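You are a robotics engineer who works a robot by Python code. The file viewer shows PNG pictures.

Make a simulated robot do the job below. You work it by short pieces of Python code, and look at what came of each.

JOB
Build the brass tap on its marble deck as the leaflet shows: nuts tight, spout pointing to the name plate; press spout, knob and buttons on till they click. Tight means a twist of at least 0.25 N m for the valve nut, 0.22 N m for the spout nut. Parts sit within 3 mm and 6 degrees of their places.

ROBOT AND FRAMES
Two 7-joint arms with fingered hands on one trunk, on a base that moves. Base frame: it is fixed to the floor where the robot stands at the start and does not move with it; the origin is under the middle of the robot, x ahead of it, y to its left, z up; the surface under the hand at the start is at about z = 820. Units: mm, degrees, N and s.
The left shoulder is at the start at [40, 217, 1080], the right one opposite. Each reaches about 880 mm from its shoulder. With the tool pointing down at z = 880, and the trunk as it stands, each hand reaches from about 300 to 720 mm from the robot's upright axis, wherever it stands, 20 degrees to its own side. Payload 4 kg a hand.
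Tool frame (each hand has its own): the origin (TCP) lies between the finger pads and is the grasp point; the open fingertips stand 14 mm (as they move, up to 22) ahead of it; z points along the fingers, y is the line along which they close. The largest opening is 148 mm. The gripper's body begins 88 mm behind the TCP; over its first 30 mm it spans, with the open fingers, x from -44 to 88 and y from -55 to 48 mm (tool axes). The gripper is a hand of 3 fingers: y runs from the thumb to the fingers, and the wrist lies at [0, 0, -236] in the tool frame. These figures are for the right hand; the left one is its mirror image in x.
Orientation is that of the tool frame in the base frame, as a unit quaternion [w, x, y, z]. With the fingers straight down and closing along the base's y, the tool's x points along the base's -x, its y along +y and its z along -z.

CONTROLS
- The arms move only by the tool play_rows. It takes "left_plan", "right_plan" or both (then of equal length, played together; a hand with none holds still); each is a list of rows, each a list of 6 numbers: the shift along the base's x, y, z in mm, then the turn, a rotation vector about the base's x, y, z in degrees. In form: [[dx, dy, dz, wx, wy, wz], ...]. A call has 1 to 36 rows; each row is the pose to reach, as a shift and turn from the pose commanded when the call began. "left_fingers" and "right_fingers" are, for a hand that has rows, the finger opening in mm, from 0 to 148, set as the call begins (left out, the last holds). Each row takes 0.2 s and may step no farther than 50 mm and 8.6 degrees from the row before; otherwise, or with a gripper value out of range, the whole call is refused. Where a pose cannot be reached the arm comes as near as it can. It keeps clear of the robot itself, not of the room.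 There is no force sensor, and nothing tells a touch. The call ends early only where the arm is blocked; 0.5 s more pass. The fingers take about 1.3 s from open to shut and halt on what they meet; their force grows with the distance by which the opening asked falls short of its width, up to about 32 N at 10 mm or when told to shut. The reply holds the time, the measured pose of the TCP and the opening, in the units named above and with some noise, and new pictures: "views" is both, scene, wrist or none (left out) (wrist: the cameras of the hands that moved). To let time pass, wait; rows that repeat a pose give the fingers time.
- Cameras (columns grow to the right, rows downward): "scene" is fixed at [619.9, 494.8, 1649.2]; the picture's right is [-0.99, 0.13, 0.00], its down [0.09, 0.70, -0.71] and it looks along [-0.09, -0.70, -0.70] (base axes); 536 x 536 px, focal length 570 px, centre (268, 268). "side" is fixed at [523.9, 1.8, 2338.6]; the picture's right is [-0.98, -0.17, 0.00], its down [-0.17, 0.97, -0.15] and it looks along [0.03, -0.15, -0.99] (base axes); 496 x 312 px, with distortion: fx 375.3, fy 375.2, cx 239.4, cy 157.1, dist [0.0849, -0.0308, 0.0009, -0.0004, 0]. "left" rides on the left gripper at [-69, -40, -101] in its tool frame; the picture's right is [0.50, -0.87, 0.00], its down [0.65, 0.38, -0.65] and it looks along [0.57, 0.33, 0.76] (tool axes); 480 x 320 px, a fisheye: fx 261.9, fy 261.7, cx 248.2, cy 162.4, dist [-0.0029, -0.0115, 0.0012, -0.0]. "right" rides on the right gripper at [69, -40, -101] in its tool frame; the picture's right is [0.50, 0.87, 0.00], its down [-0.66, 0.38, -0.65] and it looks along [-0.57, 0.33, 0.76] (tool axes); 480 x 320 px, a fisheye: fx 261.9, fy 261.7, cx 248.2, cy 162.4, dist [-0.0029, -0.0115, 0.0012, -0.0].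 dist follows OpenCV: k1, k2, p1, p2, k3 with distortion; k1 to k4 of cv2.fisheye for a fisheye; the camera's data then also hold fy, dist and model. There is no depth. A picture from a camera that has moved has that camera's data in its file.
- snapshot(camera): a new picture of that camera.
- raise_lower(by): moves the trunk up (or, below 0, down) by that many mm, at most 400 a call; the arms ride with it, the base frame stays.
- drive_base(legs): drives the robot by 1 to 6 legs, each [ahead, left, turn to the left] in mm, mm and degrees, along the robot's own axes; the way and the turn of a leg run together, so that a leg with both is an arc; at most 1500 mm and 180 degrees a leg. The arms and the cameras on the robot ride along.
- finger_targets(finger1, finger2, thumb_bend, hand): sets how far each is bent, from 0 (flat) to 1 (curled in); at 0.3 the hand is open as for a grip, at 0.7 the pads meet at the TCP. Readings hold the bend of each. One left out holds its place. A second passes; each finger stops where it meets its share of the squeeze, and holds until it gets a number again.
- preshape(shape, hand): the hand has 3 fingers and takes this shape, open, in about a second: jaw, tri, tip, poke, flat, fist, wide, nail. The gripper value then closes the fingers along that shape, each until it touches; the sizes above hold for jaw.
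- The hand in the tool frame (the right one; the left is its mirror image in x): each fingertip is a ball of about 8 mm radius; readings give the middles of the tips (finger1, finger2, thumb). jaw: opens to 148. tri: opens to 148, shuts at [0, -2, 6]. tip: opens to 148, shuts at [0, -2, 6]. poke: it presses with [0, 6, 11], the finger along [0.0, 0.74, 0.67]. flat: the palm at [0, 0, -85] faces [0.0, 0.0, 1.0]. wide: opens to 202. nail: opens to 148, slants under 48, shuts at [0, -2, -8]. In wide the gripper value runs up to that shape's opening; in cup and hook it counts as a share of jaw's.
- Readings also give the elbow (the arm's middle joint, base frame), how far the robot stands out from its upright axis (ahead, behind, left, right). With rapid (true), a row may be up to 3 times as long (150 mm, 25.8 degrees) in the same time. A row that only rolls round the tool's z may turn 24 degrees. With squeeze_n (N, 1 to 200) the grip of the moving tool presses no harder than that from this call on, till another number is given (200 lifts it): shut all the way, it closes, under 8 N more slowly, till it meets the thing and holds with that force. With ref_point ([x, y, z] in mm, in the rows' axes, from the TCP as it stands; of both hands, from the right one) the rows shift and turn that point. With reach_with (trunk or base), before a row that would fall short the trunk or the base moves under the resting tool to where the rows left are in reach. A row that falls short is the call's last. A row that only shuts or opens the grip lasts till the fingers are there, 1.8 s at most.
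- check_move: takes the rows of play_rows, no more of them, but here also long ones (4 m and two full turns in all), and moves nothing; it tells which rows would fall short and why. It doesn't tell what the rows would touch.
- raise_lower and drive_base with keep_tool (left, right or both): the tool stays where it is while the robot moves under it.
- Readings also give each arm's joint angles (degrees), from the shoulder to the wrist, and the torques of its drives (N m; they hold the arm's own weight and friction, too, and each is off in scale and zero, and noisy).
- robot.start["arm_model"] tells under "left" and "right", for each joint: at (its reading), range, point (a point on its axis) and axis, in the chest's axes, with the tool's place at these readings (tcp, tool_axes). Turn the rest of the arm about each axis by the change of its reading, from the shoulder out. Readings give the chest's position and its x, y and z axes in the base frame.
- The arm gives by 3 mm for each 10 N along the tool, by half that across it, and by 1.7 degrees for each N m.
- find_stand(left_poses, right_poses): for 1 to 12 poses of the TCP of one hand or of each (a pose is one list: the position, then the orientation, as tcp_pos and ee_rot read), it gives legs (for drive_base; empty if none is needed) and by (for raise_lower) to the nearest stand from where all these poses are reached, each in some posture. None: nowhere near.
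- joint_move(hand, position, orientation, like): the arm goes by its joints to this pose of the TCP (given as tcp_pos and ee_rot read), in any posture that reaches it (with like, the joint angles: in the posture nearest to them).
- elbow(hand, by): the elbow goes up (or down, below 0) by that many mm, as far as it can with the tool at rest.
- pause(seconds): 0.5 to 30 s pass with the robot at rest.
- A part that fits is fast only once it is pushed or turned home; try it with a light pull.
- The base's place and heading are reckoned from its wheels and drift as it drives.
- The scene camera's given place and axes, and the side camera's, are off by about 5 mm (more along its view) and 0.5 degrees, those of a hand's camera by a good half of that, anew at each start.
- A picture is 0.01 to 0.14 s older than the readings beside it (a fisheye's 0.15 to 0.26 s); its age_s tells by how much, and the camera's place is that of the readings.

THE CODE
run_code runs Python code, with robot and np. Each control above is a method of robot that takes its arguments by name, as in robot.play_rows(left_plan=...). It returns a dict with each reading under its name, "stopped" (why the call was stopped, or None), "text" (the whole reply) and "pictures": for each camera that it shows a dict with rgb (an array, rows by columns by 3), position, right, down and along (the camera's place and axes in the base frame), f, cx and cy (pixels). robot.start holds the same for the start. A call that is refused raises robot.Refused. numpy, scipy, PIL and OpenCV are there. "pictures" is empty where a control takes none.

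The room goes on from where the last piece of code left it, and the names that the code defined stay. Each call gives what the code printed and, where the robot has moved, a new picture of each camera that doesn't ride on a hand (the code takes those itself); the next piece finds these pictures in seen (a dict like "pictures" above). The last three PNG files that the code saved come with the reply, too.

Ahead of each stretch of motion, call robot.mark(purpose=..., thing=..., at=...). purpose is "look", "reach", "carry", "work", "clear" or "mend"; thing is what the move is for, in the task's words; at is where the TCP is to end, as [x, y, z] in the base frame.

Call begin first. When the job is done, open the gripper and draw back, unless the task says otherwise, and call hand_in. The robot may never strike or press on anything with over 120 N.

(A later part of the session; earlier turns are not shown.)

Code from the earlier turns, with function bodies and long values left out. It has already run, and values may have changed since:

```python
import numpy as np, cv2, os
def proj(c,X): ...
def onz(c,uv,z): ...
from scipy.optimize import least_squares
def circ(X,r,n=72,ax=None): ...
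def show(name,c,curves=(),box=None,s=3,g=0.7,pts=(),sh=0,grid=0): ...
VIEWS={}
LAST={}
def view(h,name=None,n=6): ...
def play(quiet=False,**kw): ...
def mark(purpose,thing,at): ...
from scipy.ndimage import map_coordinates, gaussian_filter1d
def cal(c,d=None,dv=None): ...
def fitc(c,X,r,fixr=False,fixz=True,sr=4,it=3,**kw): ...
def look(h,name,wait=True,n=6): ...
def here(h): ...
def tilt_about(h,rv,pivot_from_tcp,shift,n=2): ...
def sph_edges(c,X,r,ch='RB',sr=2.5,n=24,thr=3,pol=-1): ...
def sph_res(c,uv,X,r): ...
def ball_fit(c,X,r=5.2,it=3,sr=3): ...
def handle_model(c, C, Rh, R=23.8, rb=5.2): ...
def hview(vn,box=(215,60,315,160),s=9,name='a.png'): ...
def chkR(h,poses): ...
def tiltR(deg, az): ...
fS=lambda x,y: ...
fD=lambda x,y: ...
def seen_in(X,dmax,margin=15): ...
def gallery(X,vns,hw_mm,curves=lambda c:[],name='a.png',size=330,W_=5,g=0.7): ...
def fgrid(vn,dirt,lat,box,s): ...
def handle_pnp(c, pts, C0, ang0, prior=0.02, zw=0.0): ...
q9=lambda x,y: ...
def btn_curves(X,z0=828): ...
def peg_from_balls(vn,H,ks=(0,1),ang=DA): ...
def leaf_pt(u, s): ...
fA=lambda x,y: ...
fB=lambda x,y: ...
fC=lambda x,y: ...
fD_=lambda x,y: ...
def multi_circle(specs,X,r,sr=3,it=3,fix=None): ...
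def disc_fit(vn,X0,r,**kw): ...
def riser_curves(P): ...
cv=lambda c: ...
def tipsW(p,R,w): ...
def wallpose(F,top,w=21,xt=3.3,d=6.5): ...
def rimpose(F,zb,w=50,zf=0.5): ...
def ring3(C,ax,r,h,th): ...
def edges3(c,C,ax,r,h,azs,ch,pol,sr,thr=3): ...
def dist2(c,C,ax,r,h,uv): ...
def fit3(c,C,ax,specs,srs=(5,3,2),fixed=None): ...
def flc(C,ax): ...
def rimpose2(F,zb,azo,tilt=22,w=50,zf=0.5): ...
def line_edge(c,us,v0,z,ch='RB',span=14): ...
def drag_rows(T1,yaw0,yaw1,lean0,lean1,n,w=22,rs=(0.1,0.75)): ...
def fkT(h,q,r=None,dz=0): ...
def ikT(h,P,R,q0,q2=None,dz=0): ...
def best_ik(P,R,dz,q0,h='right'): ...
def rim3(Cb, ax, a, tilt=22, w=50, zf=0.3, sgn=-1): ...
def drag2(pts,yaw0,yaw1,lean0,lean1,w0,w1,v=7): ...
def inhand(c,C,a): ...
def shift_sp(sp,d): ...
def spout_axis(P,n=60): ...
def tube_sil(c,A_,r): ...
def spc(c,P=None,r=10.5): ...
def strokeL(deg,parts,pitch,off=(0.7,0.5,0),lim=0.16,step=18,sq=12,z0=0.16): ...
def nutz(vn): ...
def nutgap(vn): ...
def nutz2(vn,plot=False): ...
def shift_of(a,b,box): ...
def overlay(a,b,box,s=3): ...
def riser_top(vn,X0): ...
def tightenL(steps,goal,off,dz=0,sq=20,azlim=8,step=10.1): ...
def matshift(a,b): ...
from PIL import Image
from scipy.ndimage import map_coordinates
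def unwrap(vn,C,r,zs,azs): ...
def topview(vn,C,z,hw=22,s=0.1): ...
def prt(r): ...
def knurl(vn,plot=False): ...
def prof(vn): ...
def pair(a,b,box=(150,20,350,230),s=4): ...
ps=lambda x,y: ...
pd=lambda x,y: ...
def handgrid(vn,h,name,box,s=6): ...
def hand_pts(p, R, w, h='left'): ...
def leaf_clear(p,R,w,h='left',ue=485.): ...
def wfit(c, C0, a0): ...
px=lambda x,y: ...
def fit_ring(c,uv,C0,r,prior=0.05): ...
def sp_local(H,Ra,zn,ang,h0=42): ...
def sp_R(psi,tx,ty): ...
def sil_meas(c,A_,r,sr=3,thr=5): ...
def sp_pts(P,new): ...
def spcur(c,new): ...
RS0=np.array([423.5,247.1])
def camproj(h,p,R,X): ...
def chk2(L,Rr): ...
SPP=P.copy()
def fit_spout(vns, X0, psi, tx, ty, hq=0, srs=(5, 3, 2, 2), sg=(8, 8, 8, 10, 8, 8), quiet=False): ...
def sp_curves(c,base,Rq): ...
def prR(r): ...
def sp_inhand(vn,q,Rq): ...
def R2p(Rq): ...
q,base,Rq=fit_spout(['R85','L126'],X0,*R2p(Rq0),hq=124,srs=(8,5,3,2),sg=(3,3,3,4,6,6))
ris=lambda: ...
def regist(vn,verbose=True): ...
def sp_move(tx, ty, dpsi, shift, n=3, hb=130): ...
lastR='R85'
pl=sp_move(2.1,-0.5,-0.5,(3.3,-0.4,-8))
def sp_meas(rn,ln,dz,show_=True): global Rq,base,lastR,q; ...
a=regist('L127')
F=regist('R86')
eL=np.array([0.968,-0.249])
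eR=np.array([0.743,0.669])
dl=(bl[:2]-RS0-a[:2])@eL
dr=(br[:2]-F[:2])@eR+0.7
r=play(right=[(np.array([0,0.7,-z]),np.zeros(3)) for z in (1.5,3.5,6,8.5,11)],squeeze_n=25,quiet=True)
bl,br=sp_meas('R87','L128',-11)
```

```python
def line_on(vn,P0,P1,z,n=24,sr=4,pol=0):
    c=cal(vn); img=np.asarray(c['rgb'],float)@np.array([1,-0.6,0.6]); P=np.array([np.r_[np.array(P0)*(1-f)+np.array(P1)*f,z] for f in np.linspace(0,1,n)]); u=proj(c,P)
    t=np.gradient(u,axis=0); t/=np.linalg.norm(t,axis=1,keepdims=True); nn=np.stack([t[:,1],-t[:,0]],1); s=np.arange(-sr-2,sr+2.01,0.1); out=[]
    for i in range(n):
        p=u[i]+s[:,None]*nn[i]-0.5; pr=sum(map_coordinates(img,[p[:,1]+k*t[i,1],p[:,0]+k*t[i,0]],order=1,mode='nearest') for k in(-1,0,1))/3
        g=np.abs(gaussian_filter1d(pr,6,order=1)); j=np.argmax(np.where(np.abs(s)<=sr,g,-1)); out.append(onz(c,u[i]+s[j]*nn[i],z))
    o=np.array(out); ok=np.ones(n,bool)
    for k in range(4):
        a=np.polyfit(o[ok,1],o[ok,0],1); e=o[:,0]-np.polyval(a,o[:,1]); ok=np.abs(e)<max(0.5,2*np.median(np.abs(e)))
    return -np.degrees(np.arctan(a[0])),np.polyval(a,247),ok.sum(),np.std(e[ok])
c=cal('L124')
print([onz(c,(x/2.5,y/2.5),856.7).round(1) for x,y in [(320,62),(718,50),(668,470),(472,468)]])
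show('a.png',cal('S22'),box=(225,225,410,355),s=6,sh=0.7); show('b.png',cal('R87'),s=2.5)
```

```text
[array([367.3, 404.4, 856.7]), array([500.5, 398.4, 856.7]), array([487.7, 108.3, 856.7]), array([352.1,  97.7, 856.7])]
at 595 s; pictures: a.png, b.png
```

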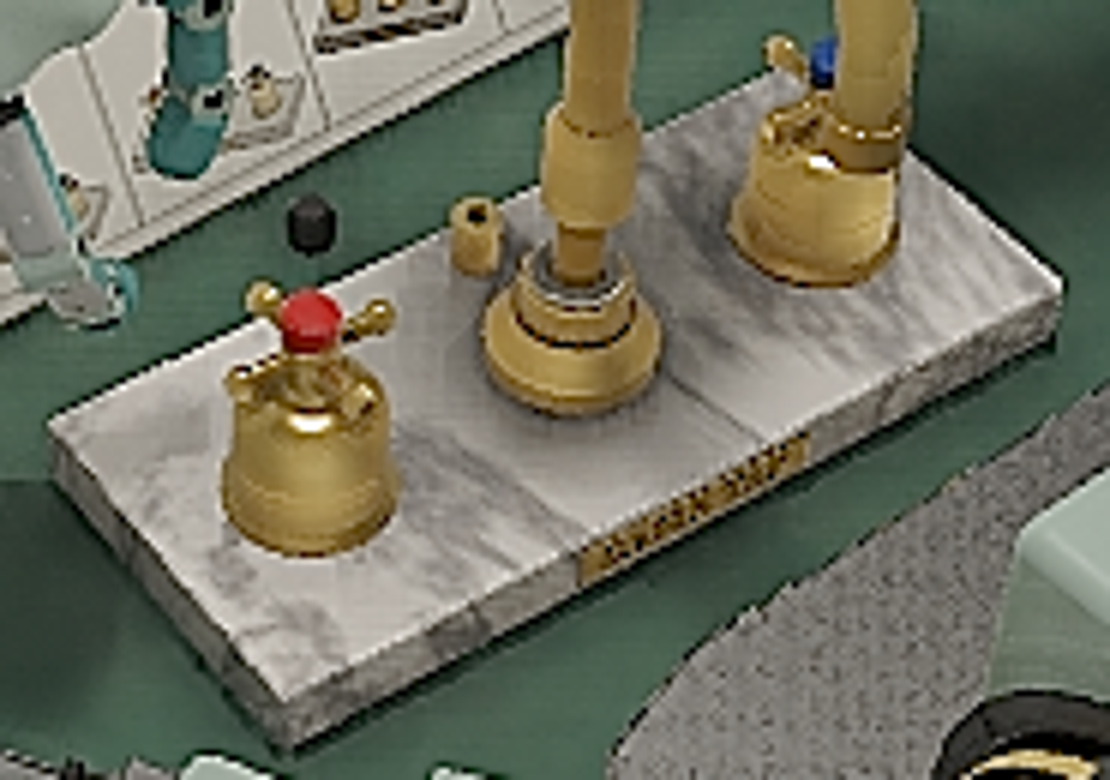

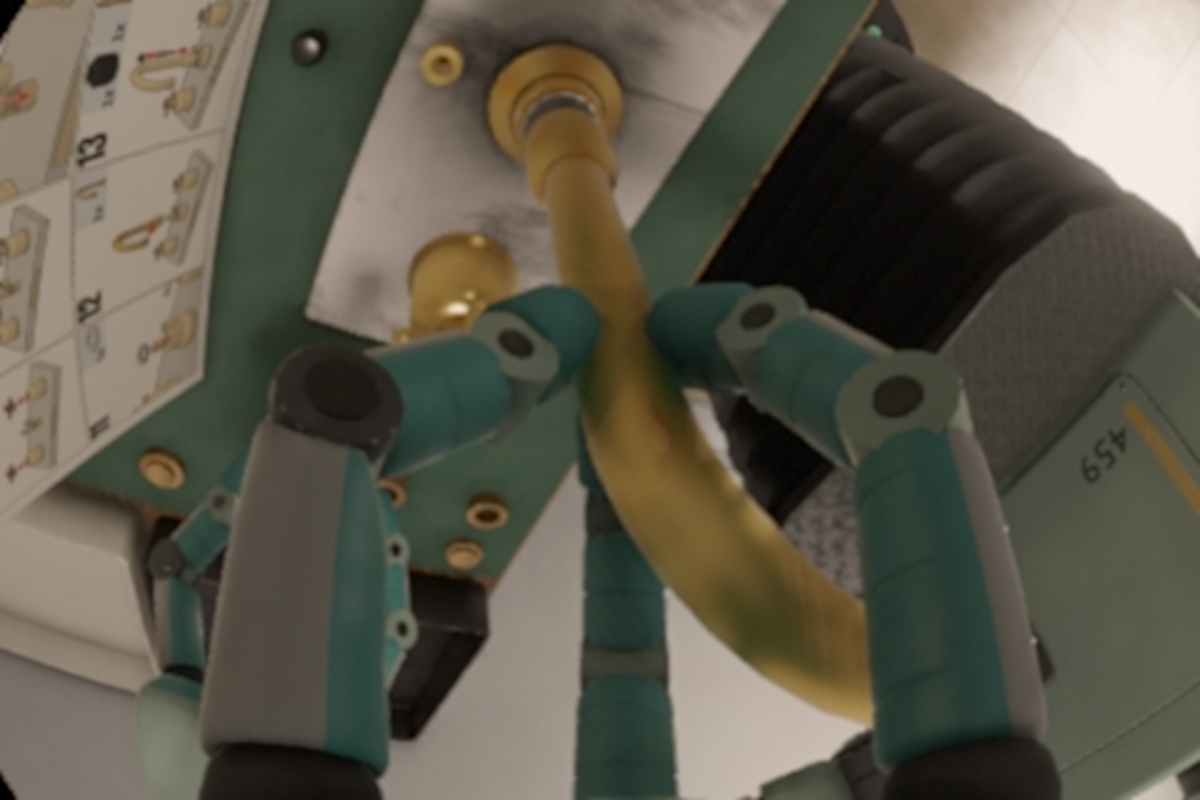

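```python
S=view('scene','S23',10); D=view('side','D6',12)
def heading_fixed(vn,base,psi0):
    c=cal(vn); Lc=sp_local(*SPP[3:7]); p=np.array([psi0,0,0.])
    for sr in (3,2,1.5):
        sh=p[1:].copy(); cc=dict(c); cc['cx']=c['cx']+sh[0]; cc['cy']=c['cy']+sh[1]
        o=sil_meas(cc,base+Lc@sp_R(p[0],0,0).T,SPP[7],sr,thr=4)
        def g(p):
            sl=[proj(c,x)+p[1:] for x in tube_sil(c,base+Lc@sp_R(p[0],0,0).T,SPP[7])]; return np.r_[[(sl[k][i]-u)@n for k,i,u,n in o],0.1*p[1:]]
        s=least_squares(g,p,loss='cauchy',f_scale=0.4); p=s.x
    print(vn,'heading',p.round(2),len(o),np.median(np.abs(s.fun)).round(2)); cc=dict(c); cc['cx']=c['cx']+p[1]; cc['cy']=c['cy']+p[2]; return p,cc
bb=np.r_[RS0,915.]
p,cc=heading_fixed('S23',bb,176); show('a.png',cc,box=(295,170,400,300),s=8,curves=sp_curves(cc,bb,sp_R(p[0],0,0)))
print('deck in scene',line_on('S23',(493,130),(500,390),856.7),line_on('S23',(354,120),(366,390),856.7))
for x,y in [(47,422),(283,702),(1062,282)]: print(onz(cal('S23'),(225+x/6,225+y/6),856.7).round(1))
show('b.png',cal('D6'),box=(225,110,330,200),s=9,sh=0.6,curves=sp_curves(cal('D6'),bb,sp_R(177.4,0,0)))
```

```text
S23 heading [175.2   -0.07  -0.05] 104 0.14
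deck in scene (np.float64(-2.932782469989832), np.float64(492.8120719807307), np.int64(17), np.float64(0.15259837468978826)) (np.float64(-2.919102368387749), np.float64(357.9657317596135), np.int64(21), np.float64(0.47665064514448247))
[500.1 398.7 856.7]
[367.  405.5 856.7]
[352.4  97.8 856.7]
at 595 s; pictures: a.png, b.png
```

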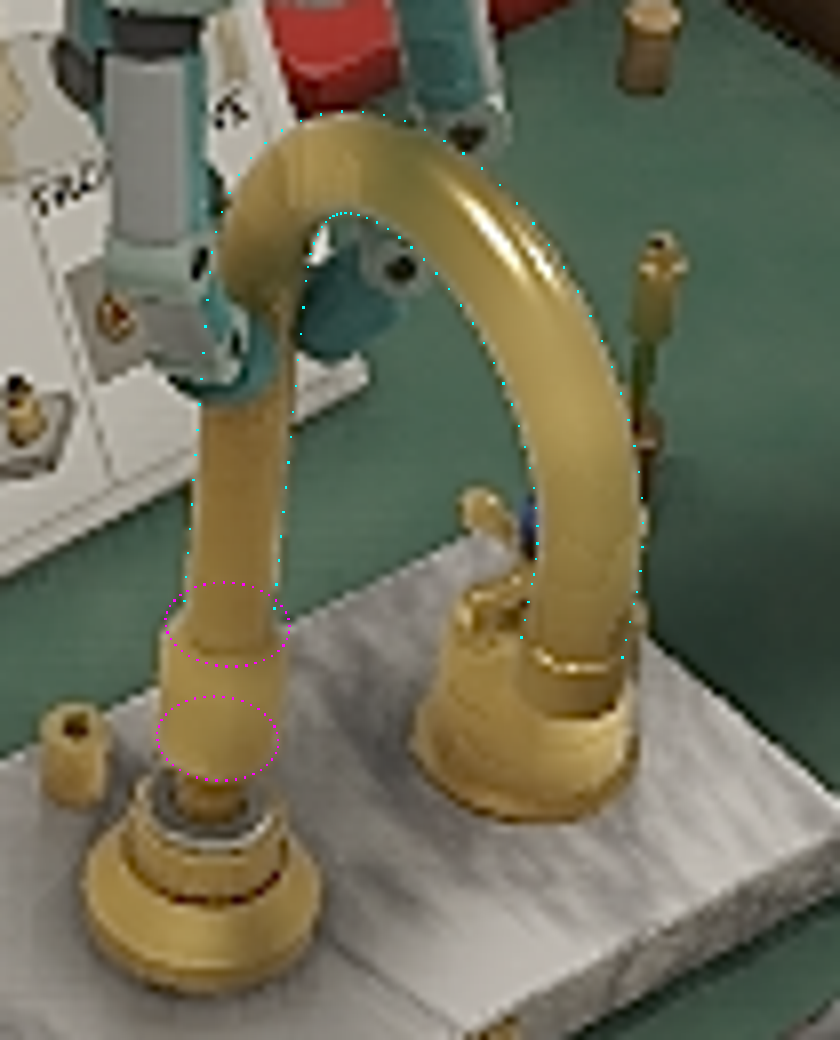

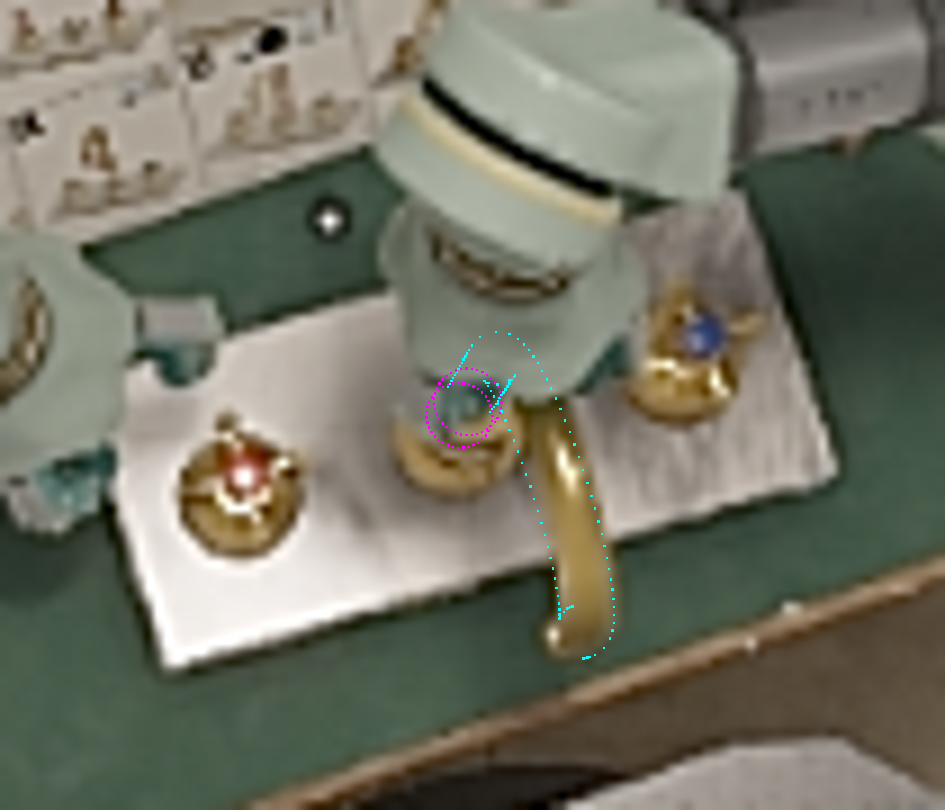

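```python
mark('work','spout',here('right')+[0,0,-21])
piv=np.array([*RS0,0])-np.r_[VIEWS['R87']['tp'][:2]-[0,1.5],0]
pl=tilt_about('right',np.radians([0,0,2.2]),piv,(0,0,-21),n=5)
r=play(right=pl,squeeze_n=25,quiet=True); prR(r)
bl,br=sp_meas('R88','L129',-21); prR(LAST['r'])
```

```text
597.1 [ 422.1  249.6 1026.6] yaw 89.4 lag [-0.36  0.21  0.21] tq [17.06, 0.11, 4.82, -1.77, 0.23, 0.22, -0.12] err [-2.4  1.   4.9] az [ 33. 154. -93.] rho [13.3 11.7 13.8] z [5.4 3.5 5.5] w 15.1
R88 tcp [ 423.14  249.95 1026.95] err [-1.33  1.43  5.3 ] rerr [-0.2  -0.06  0.15] read-cam [ 0.54  0.51 -0.08] w 15.1
L129 tcp [474.77 393.48 970.31] err [0.77 0.98 1.11] rerr [-0.01  0.15 -0.01] read-cam [ 0.3   0.51 -0.84] w 40.5
spout [ 423.16  249.27 1020.89  176.61   -0.04    0.14] base [423.24 248.97 896.89] n [46, 26] med 0.33
neck in hand [ 0.48 -0.97  6.  ] tilt in hand [-1.7 -8.9] arch az in hand 93.1
597.6 [ 422.1  249.6 1026.7] yaw 89.4 lag [-0.31 -0.05  0.18] tq [16.73, 1.17, 4.89, -1.68, 0.07, 0.24, -0.1] err [-2.4  1.   5. ] az [ 33. 154. -93.] rho [13.3 11.7 13.8] z [5.4 3.5 5.5] w 15.1
at 598 s; pictures: scene, side, a.png, b.png
```

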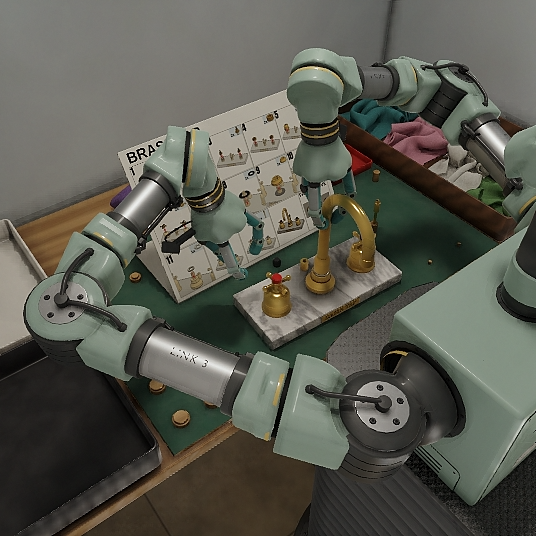

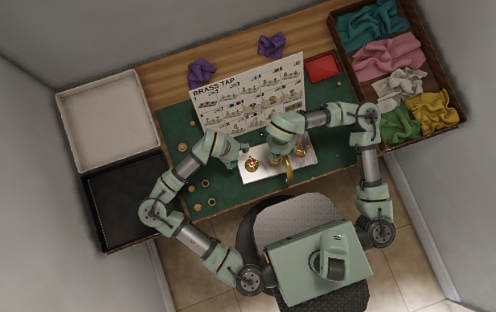

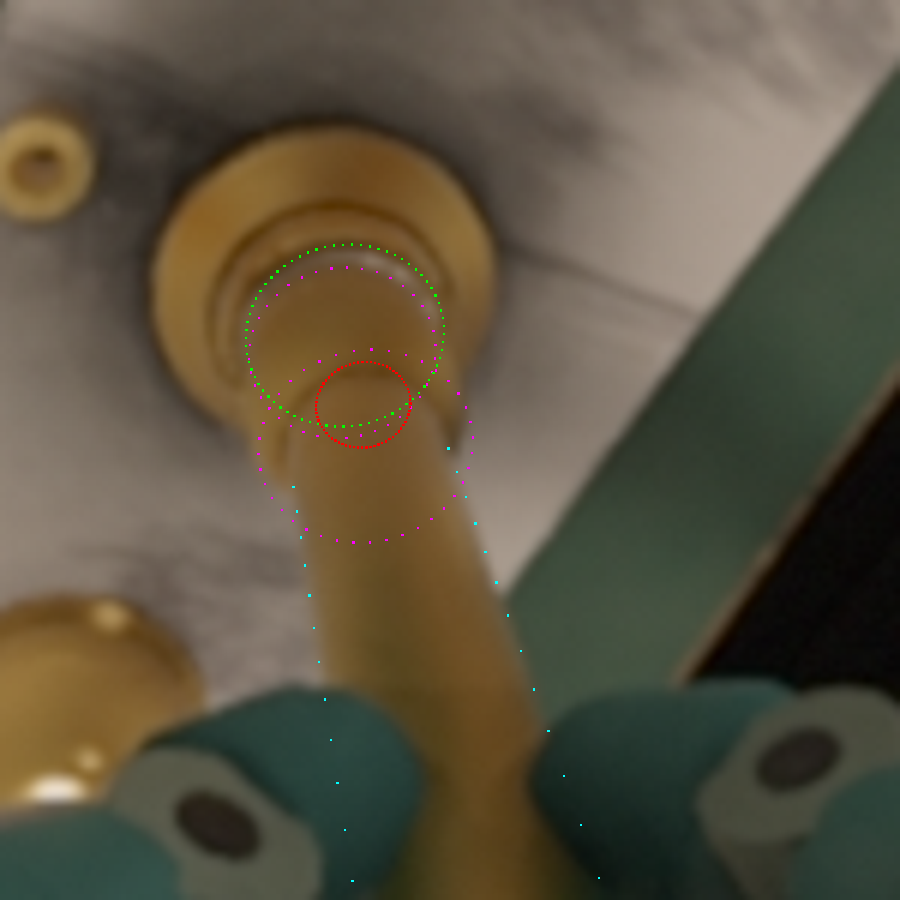

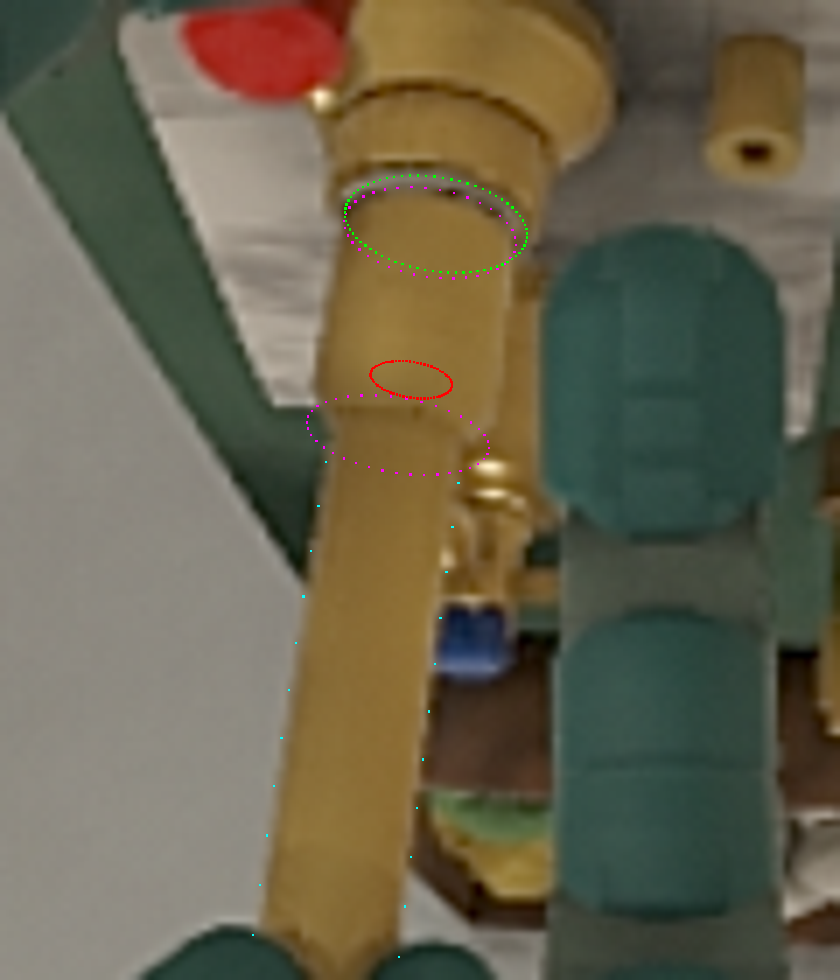

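```python
mark('work','spout',here('right')+[0,0,-7])
r=play(right=[(np.array([0.2,-0.3,-z]),np.zeros(3)) for z in (3.5,7)],squeeze_n=28,quiet=True); prR(r)
bl,br=sp_meas('R89','L130',-3); prR(LAST['r'])
def strip(vns,box,s=9,name='c.png',g=0.6):
    ims=[np.array(show(None,cal(v),box=box,s=s,sh=0.6,g=g)) for v in vns]; Image.fromarray(np.hstack(ims)).save(name)
strip(['L129','L130'],(182,135,240,205),s=13)
```

```text
598.7 [ 422.9  247.8 1025. ] yaw 89.3 lag [-0.24 -0.19  0.07] tq [11.73, 0.54, 1.07, -1.01, -0.51, -0.13, -0.09] err [-1.8 -0.4 10.3] az [ 34. 154. -92.] rho [12.6 11.7 13. ] z [4.  3.5 4.3] w 15.7
R89 tcp [ 422.53  249.32 1024.74] err [-2.14  1.11 10.08] rerr [-0.1  -0.19  0.08] read-cam [ 2.96 -1.36  0.77] w 15.7
L130 tcp [475.26 394.08 970.31] err [1.26 1.58 1.11] rerr [-0.03  0.09  0.09] read-cam [-0.21  1.06 -1.02] w 40.5
spout [ 423.62  247.17 1018.91  175.86    0.13    1.14] base [423.34 244.71 894.94] n [47, 24] med 0.43
neck in hand [ 1.97 -1.99  5.65] tilt in hand [-0.6 -8.6] arch az in hand 93.7
599.2 [ 422.9  247.8 1025. ] yaw 89.3 lag [-0.24 -0.19  0.07] tq [11.43, 0.67, 1.31, -0.88, -0.56, -0.13, -0.07] err [-1.8 -0.4 10.3] az [ 34. 154. -92.] rho [12.6 11.7 13. ] z [4.  3.5 4.3] w 15.7
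at 599 s; pictures: scene, side, a.png, b.png, c.png
```

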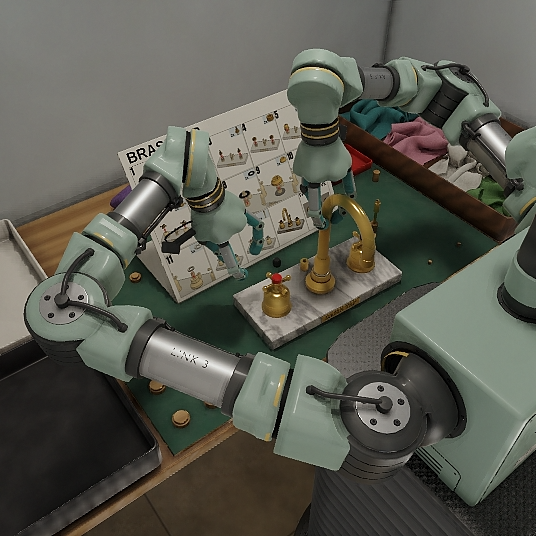

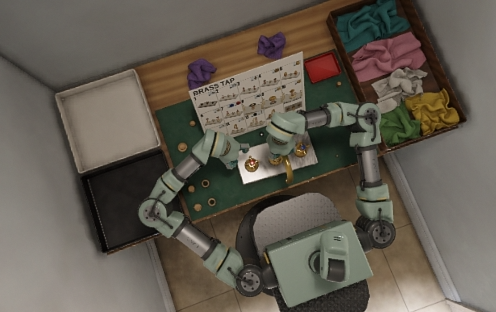

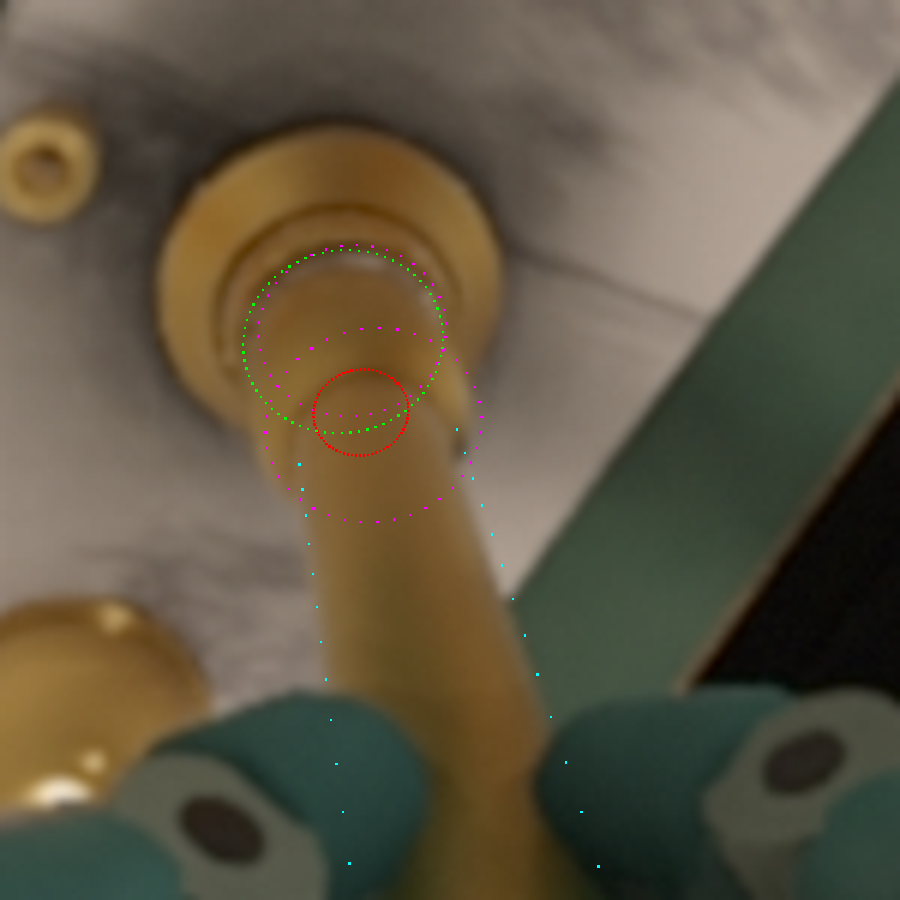

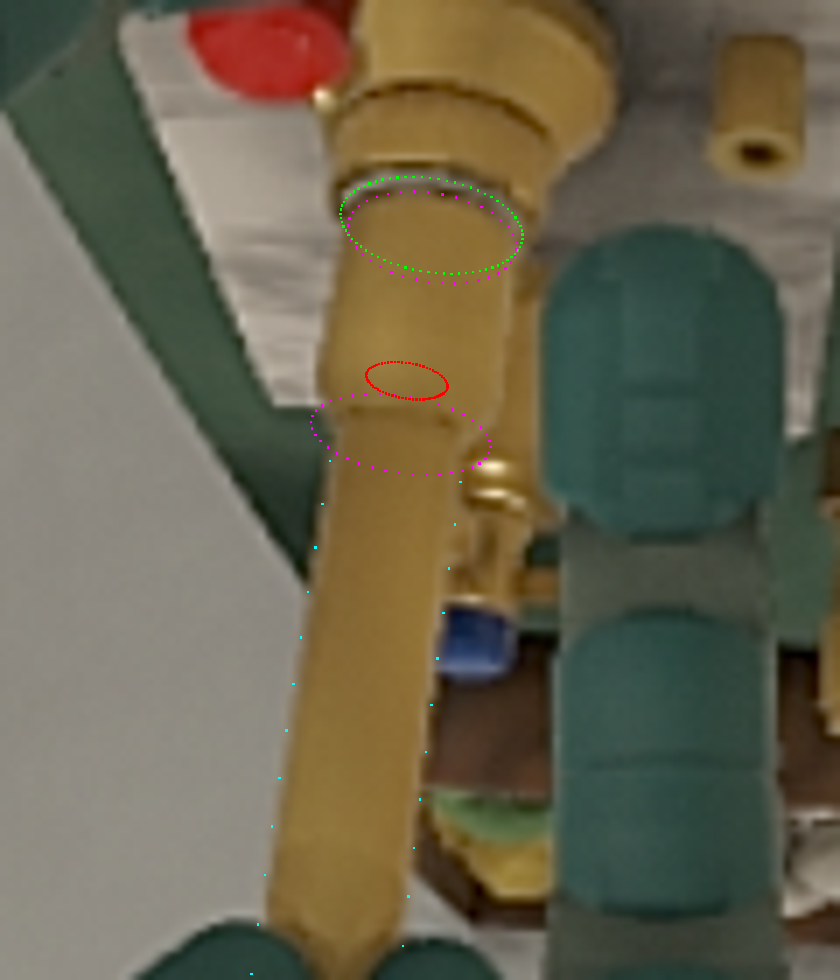

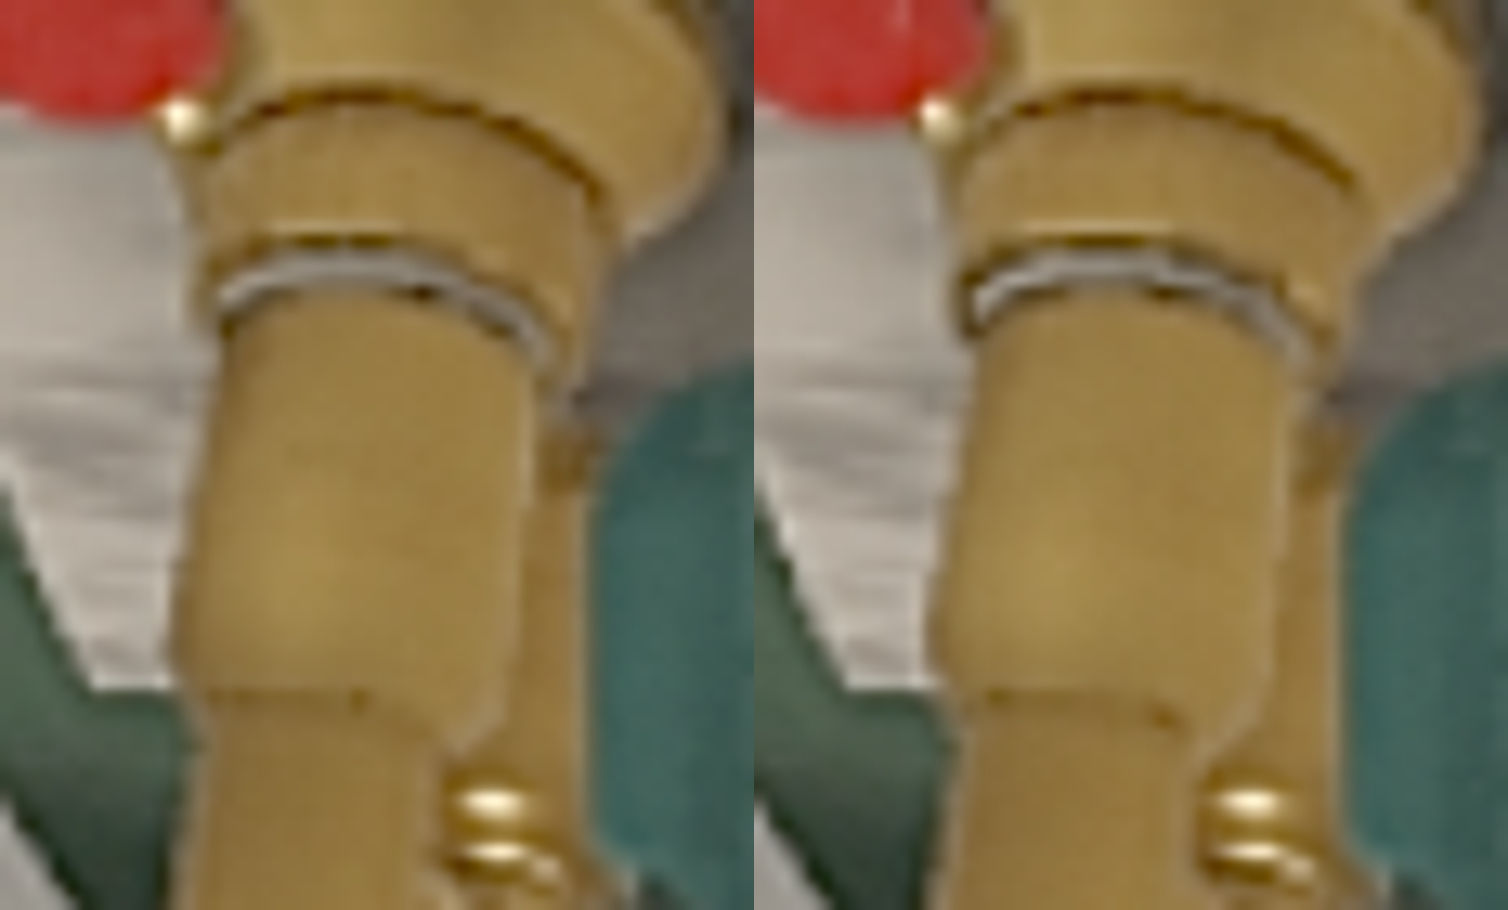

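```python
mark('work','spout',here('right')+[0,0,14])
r=play(right=[(np.array([-0.2,0.3,z]),np.zeros(3)) for z in (7,11.5,14)],squeeze_n=20,quiet=True); prR(r)
bl,br=sp_meas('R90','L131',0,show_=False); prR(LAST['r'])
strip(['L130','L131'],(182,135,240,205),s=13)
```

```text
600.5 [ 422.6  249.8 1027.6] yaw 89.5 lag [-0.24  0.18  0.31] tq [22.25, 3.19, 8.57, -3.03, -0.17, 0.46, -0.02] err [-1.9  1.3 -1.1] az [ 32. 153. -91.] rho [13.4 13.2 14.1] z [5.  4.4 5. ] w 14.8
R90 tcp [ 422.83  249.83 1027.65] err [-1.64  1.31 -1.01] rerr [-0.29  0.2   0.39] read-cam [1.96 0.97 0.42] w 14.7
L131 tcp [475.83 393.95 970.63] err [1.83 1.45 1.43] rerr [-0.    0.14  0.01] read-cam [-1.01  1.2  -1.22] w 40.5
spout [ 423.99  248.55 1020.99  176.67    0.06    0.17] base [423.86 248.17 896.99] n [45, 26] med 0.32
neck in hand [ 1.05 -2.22  6.42] tilt in hand [-1.7 -9.1] arch az in hand 93.3
601.0 [ 422.6  249.7 1027.7] yaw 89.5 lag [-0.24  0.18  0.31] tq [22.24, 3.03, 8.28, -3.23, -0.19, 0.45, -0.03] err [-1.9  1.2 -1. ] az [ 31. 153. -91.] rho [12.5 13.2 14.1] z [5.2 4.4 5. ] w 14.7
at 601 s; pictures: scene, side, c.png
```

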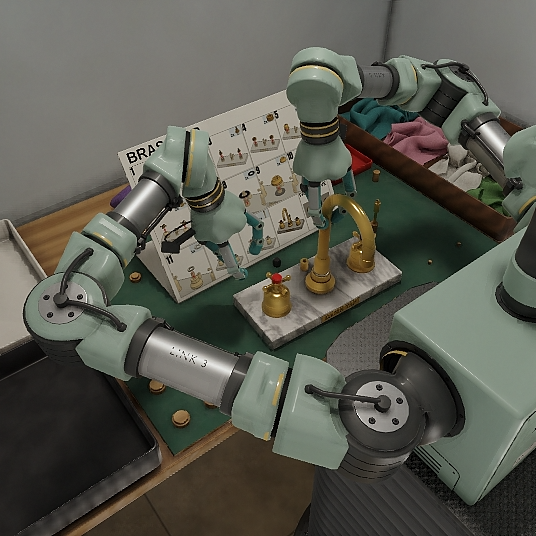

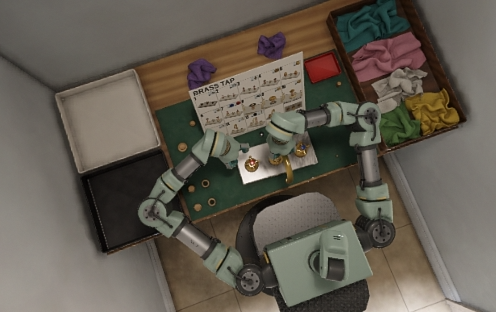

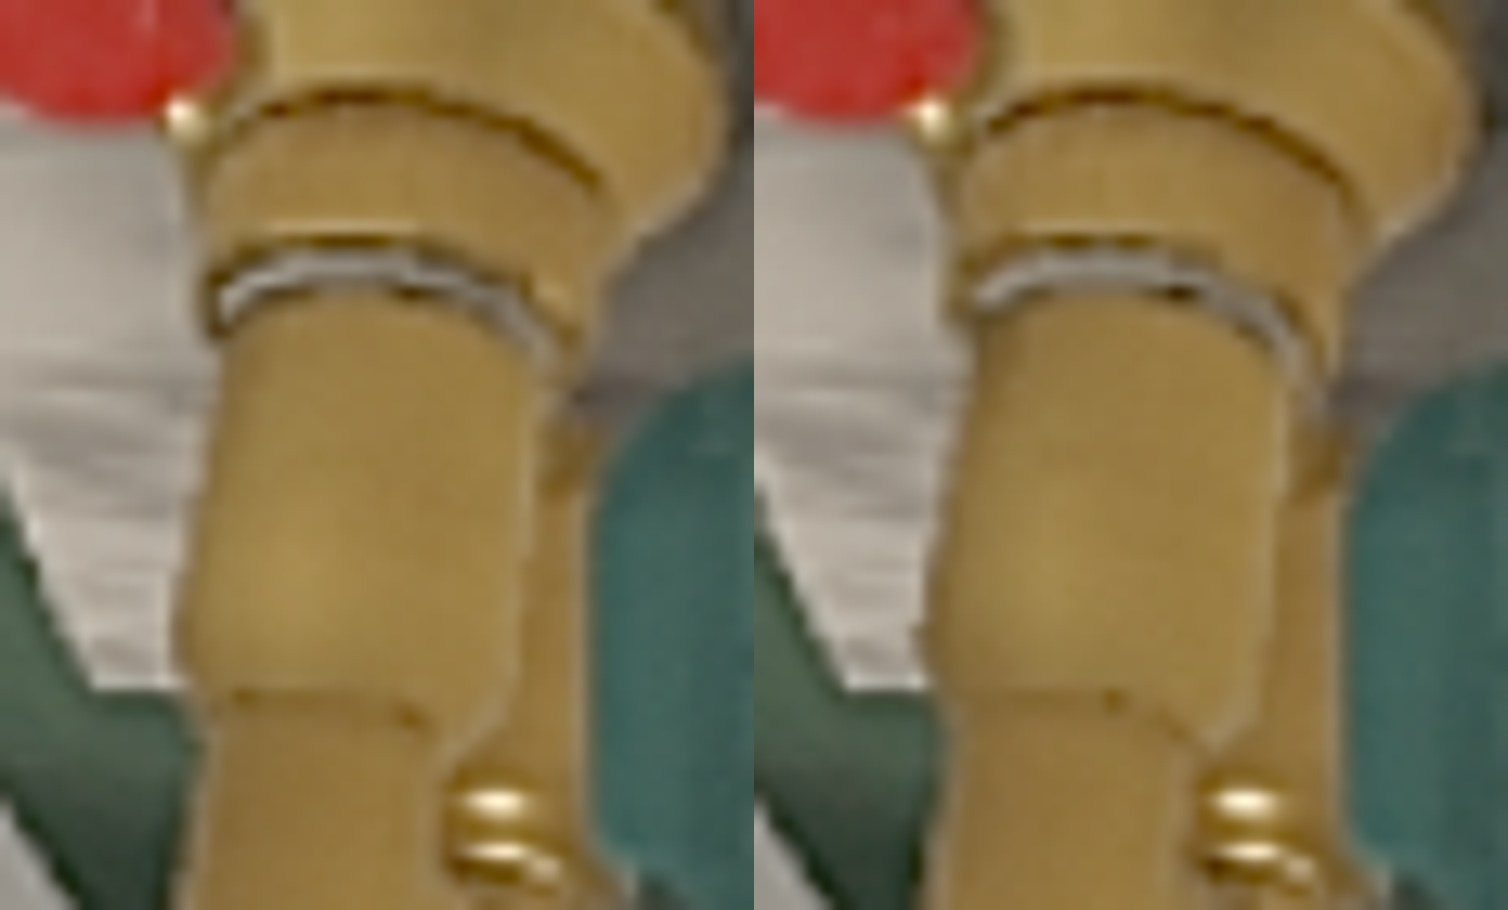

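```python
S=view('scene','S24',10); p,cc=heading_fixed('S24',np.r_[RS0,896.],177)
X=np.array([497,34,880.]); L=seen_in(X,330); print(L)
gallery(X,[v for d,v,a in L][:20:2],50,name='a.png',size=380,g=0.6)
# step 13 of the leaflet, rectified
def leafview(vn,u0,u1,z0,z1,s=0.15,shift=(0,0)):
    c=cal(vn); U,Z=np.meshgrid(np.arange(u1,u0,-s),np.arange(z1,z0,-s*0.86)); P=np.stack([568.5-0.0207*(U-351)+0.58*(Z-843)+shift[0],U+shift[1],Z],-1).reshape(-1,3); uv=proj(c,P)-0.5
    im=np.stack([map_coordinates(c['rgb'][...,k].astype(float),[uv[:,1],uv[:,0]],order=3) for k in range(3)],-1).reshape(U.shape+(3,)); return np.uint8(np.clip(255*(np.clip(im,0,255)/220)**0.8,0,255))
Lf=seen_in(np.array([590,240,880.]),230,margin=40); print(Lf[:20])
ims=[leafview(v,70,330,835,925) for v in ['L94',Lf[0][1]]]; Image.fromarray(np.vstack(ims)).save('b.png')
```

```text
S24 heading [177.33  -0.38   0.55] 99 0.26
[(127, 'R31', 59), (156, 'R30', 43), (206, 'R36', 58), (208, 'R35', 56), (222, 'L17', 59), (223, 'L18', 59), (223, 'L19', 59), (227, 'L16', 58), (227, 'R38', 70), (230, 'L24', 57), (241, 'L23', 52), (242, 'R37', 60), (243, 'L22', 51), (243, 'R34', 61), (250, 'R33', 58), (256, 'L53', 54), (263, 'L52', 52), (266, 'L51', 51), (272, 'R32', 52), (277, 'L50', 48), (298, 'L110', 67), (303, 'R42', 53), (303, 'R43', 53), (305, 'L97', 66), (305, 'L98', 66), (308, 'R83', 55), (309, 'R3', 56), (309, 'R4', 56), (309, 'R5', 56), (309, 'R6', 56), (309, 'R7', 56), (309, 'R8', 56), (309, 'R9', 56), (310, 'R10', 56), (310, 'R11', 56), (310, 'R82', 55), (316, 'L109', 68), (318, 'L96', 61), (321, 'L108', 68), (323, 'L106', 69), (324, 'L107', 69), (325, 'L123', 68), (326, 'L122', 67), (327, 'L94', 58), (327, 'L95', 58)]
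[(213, 'R75', 55), (215, 'R76', 54), (215, 'R77', 54), (220, 'R74', 52)]
at 601 s; pictures: a.png, b.png
```

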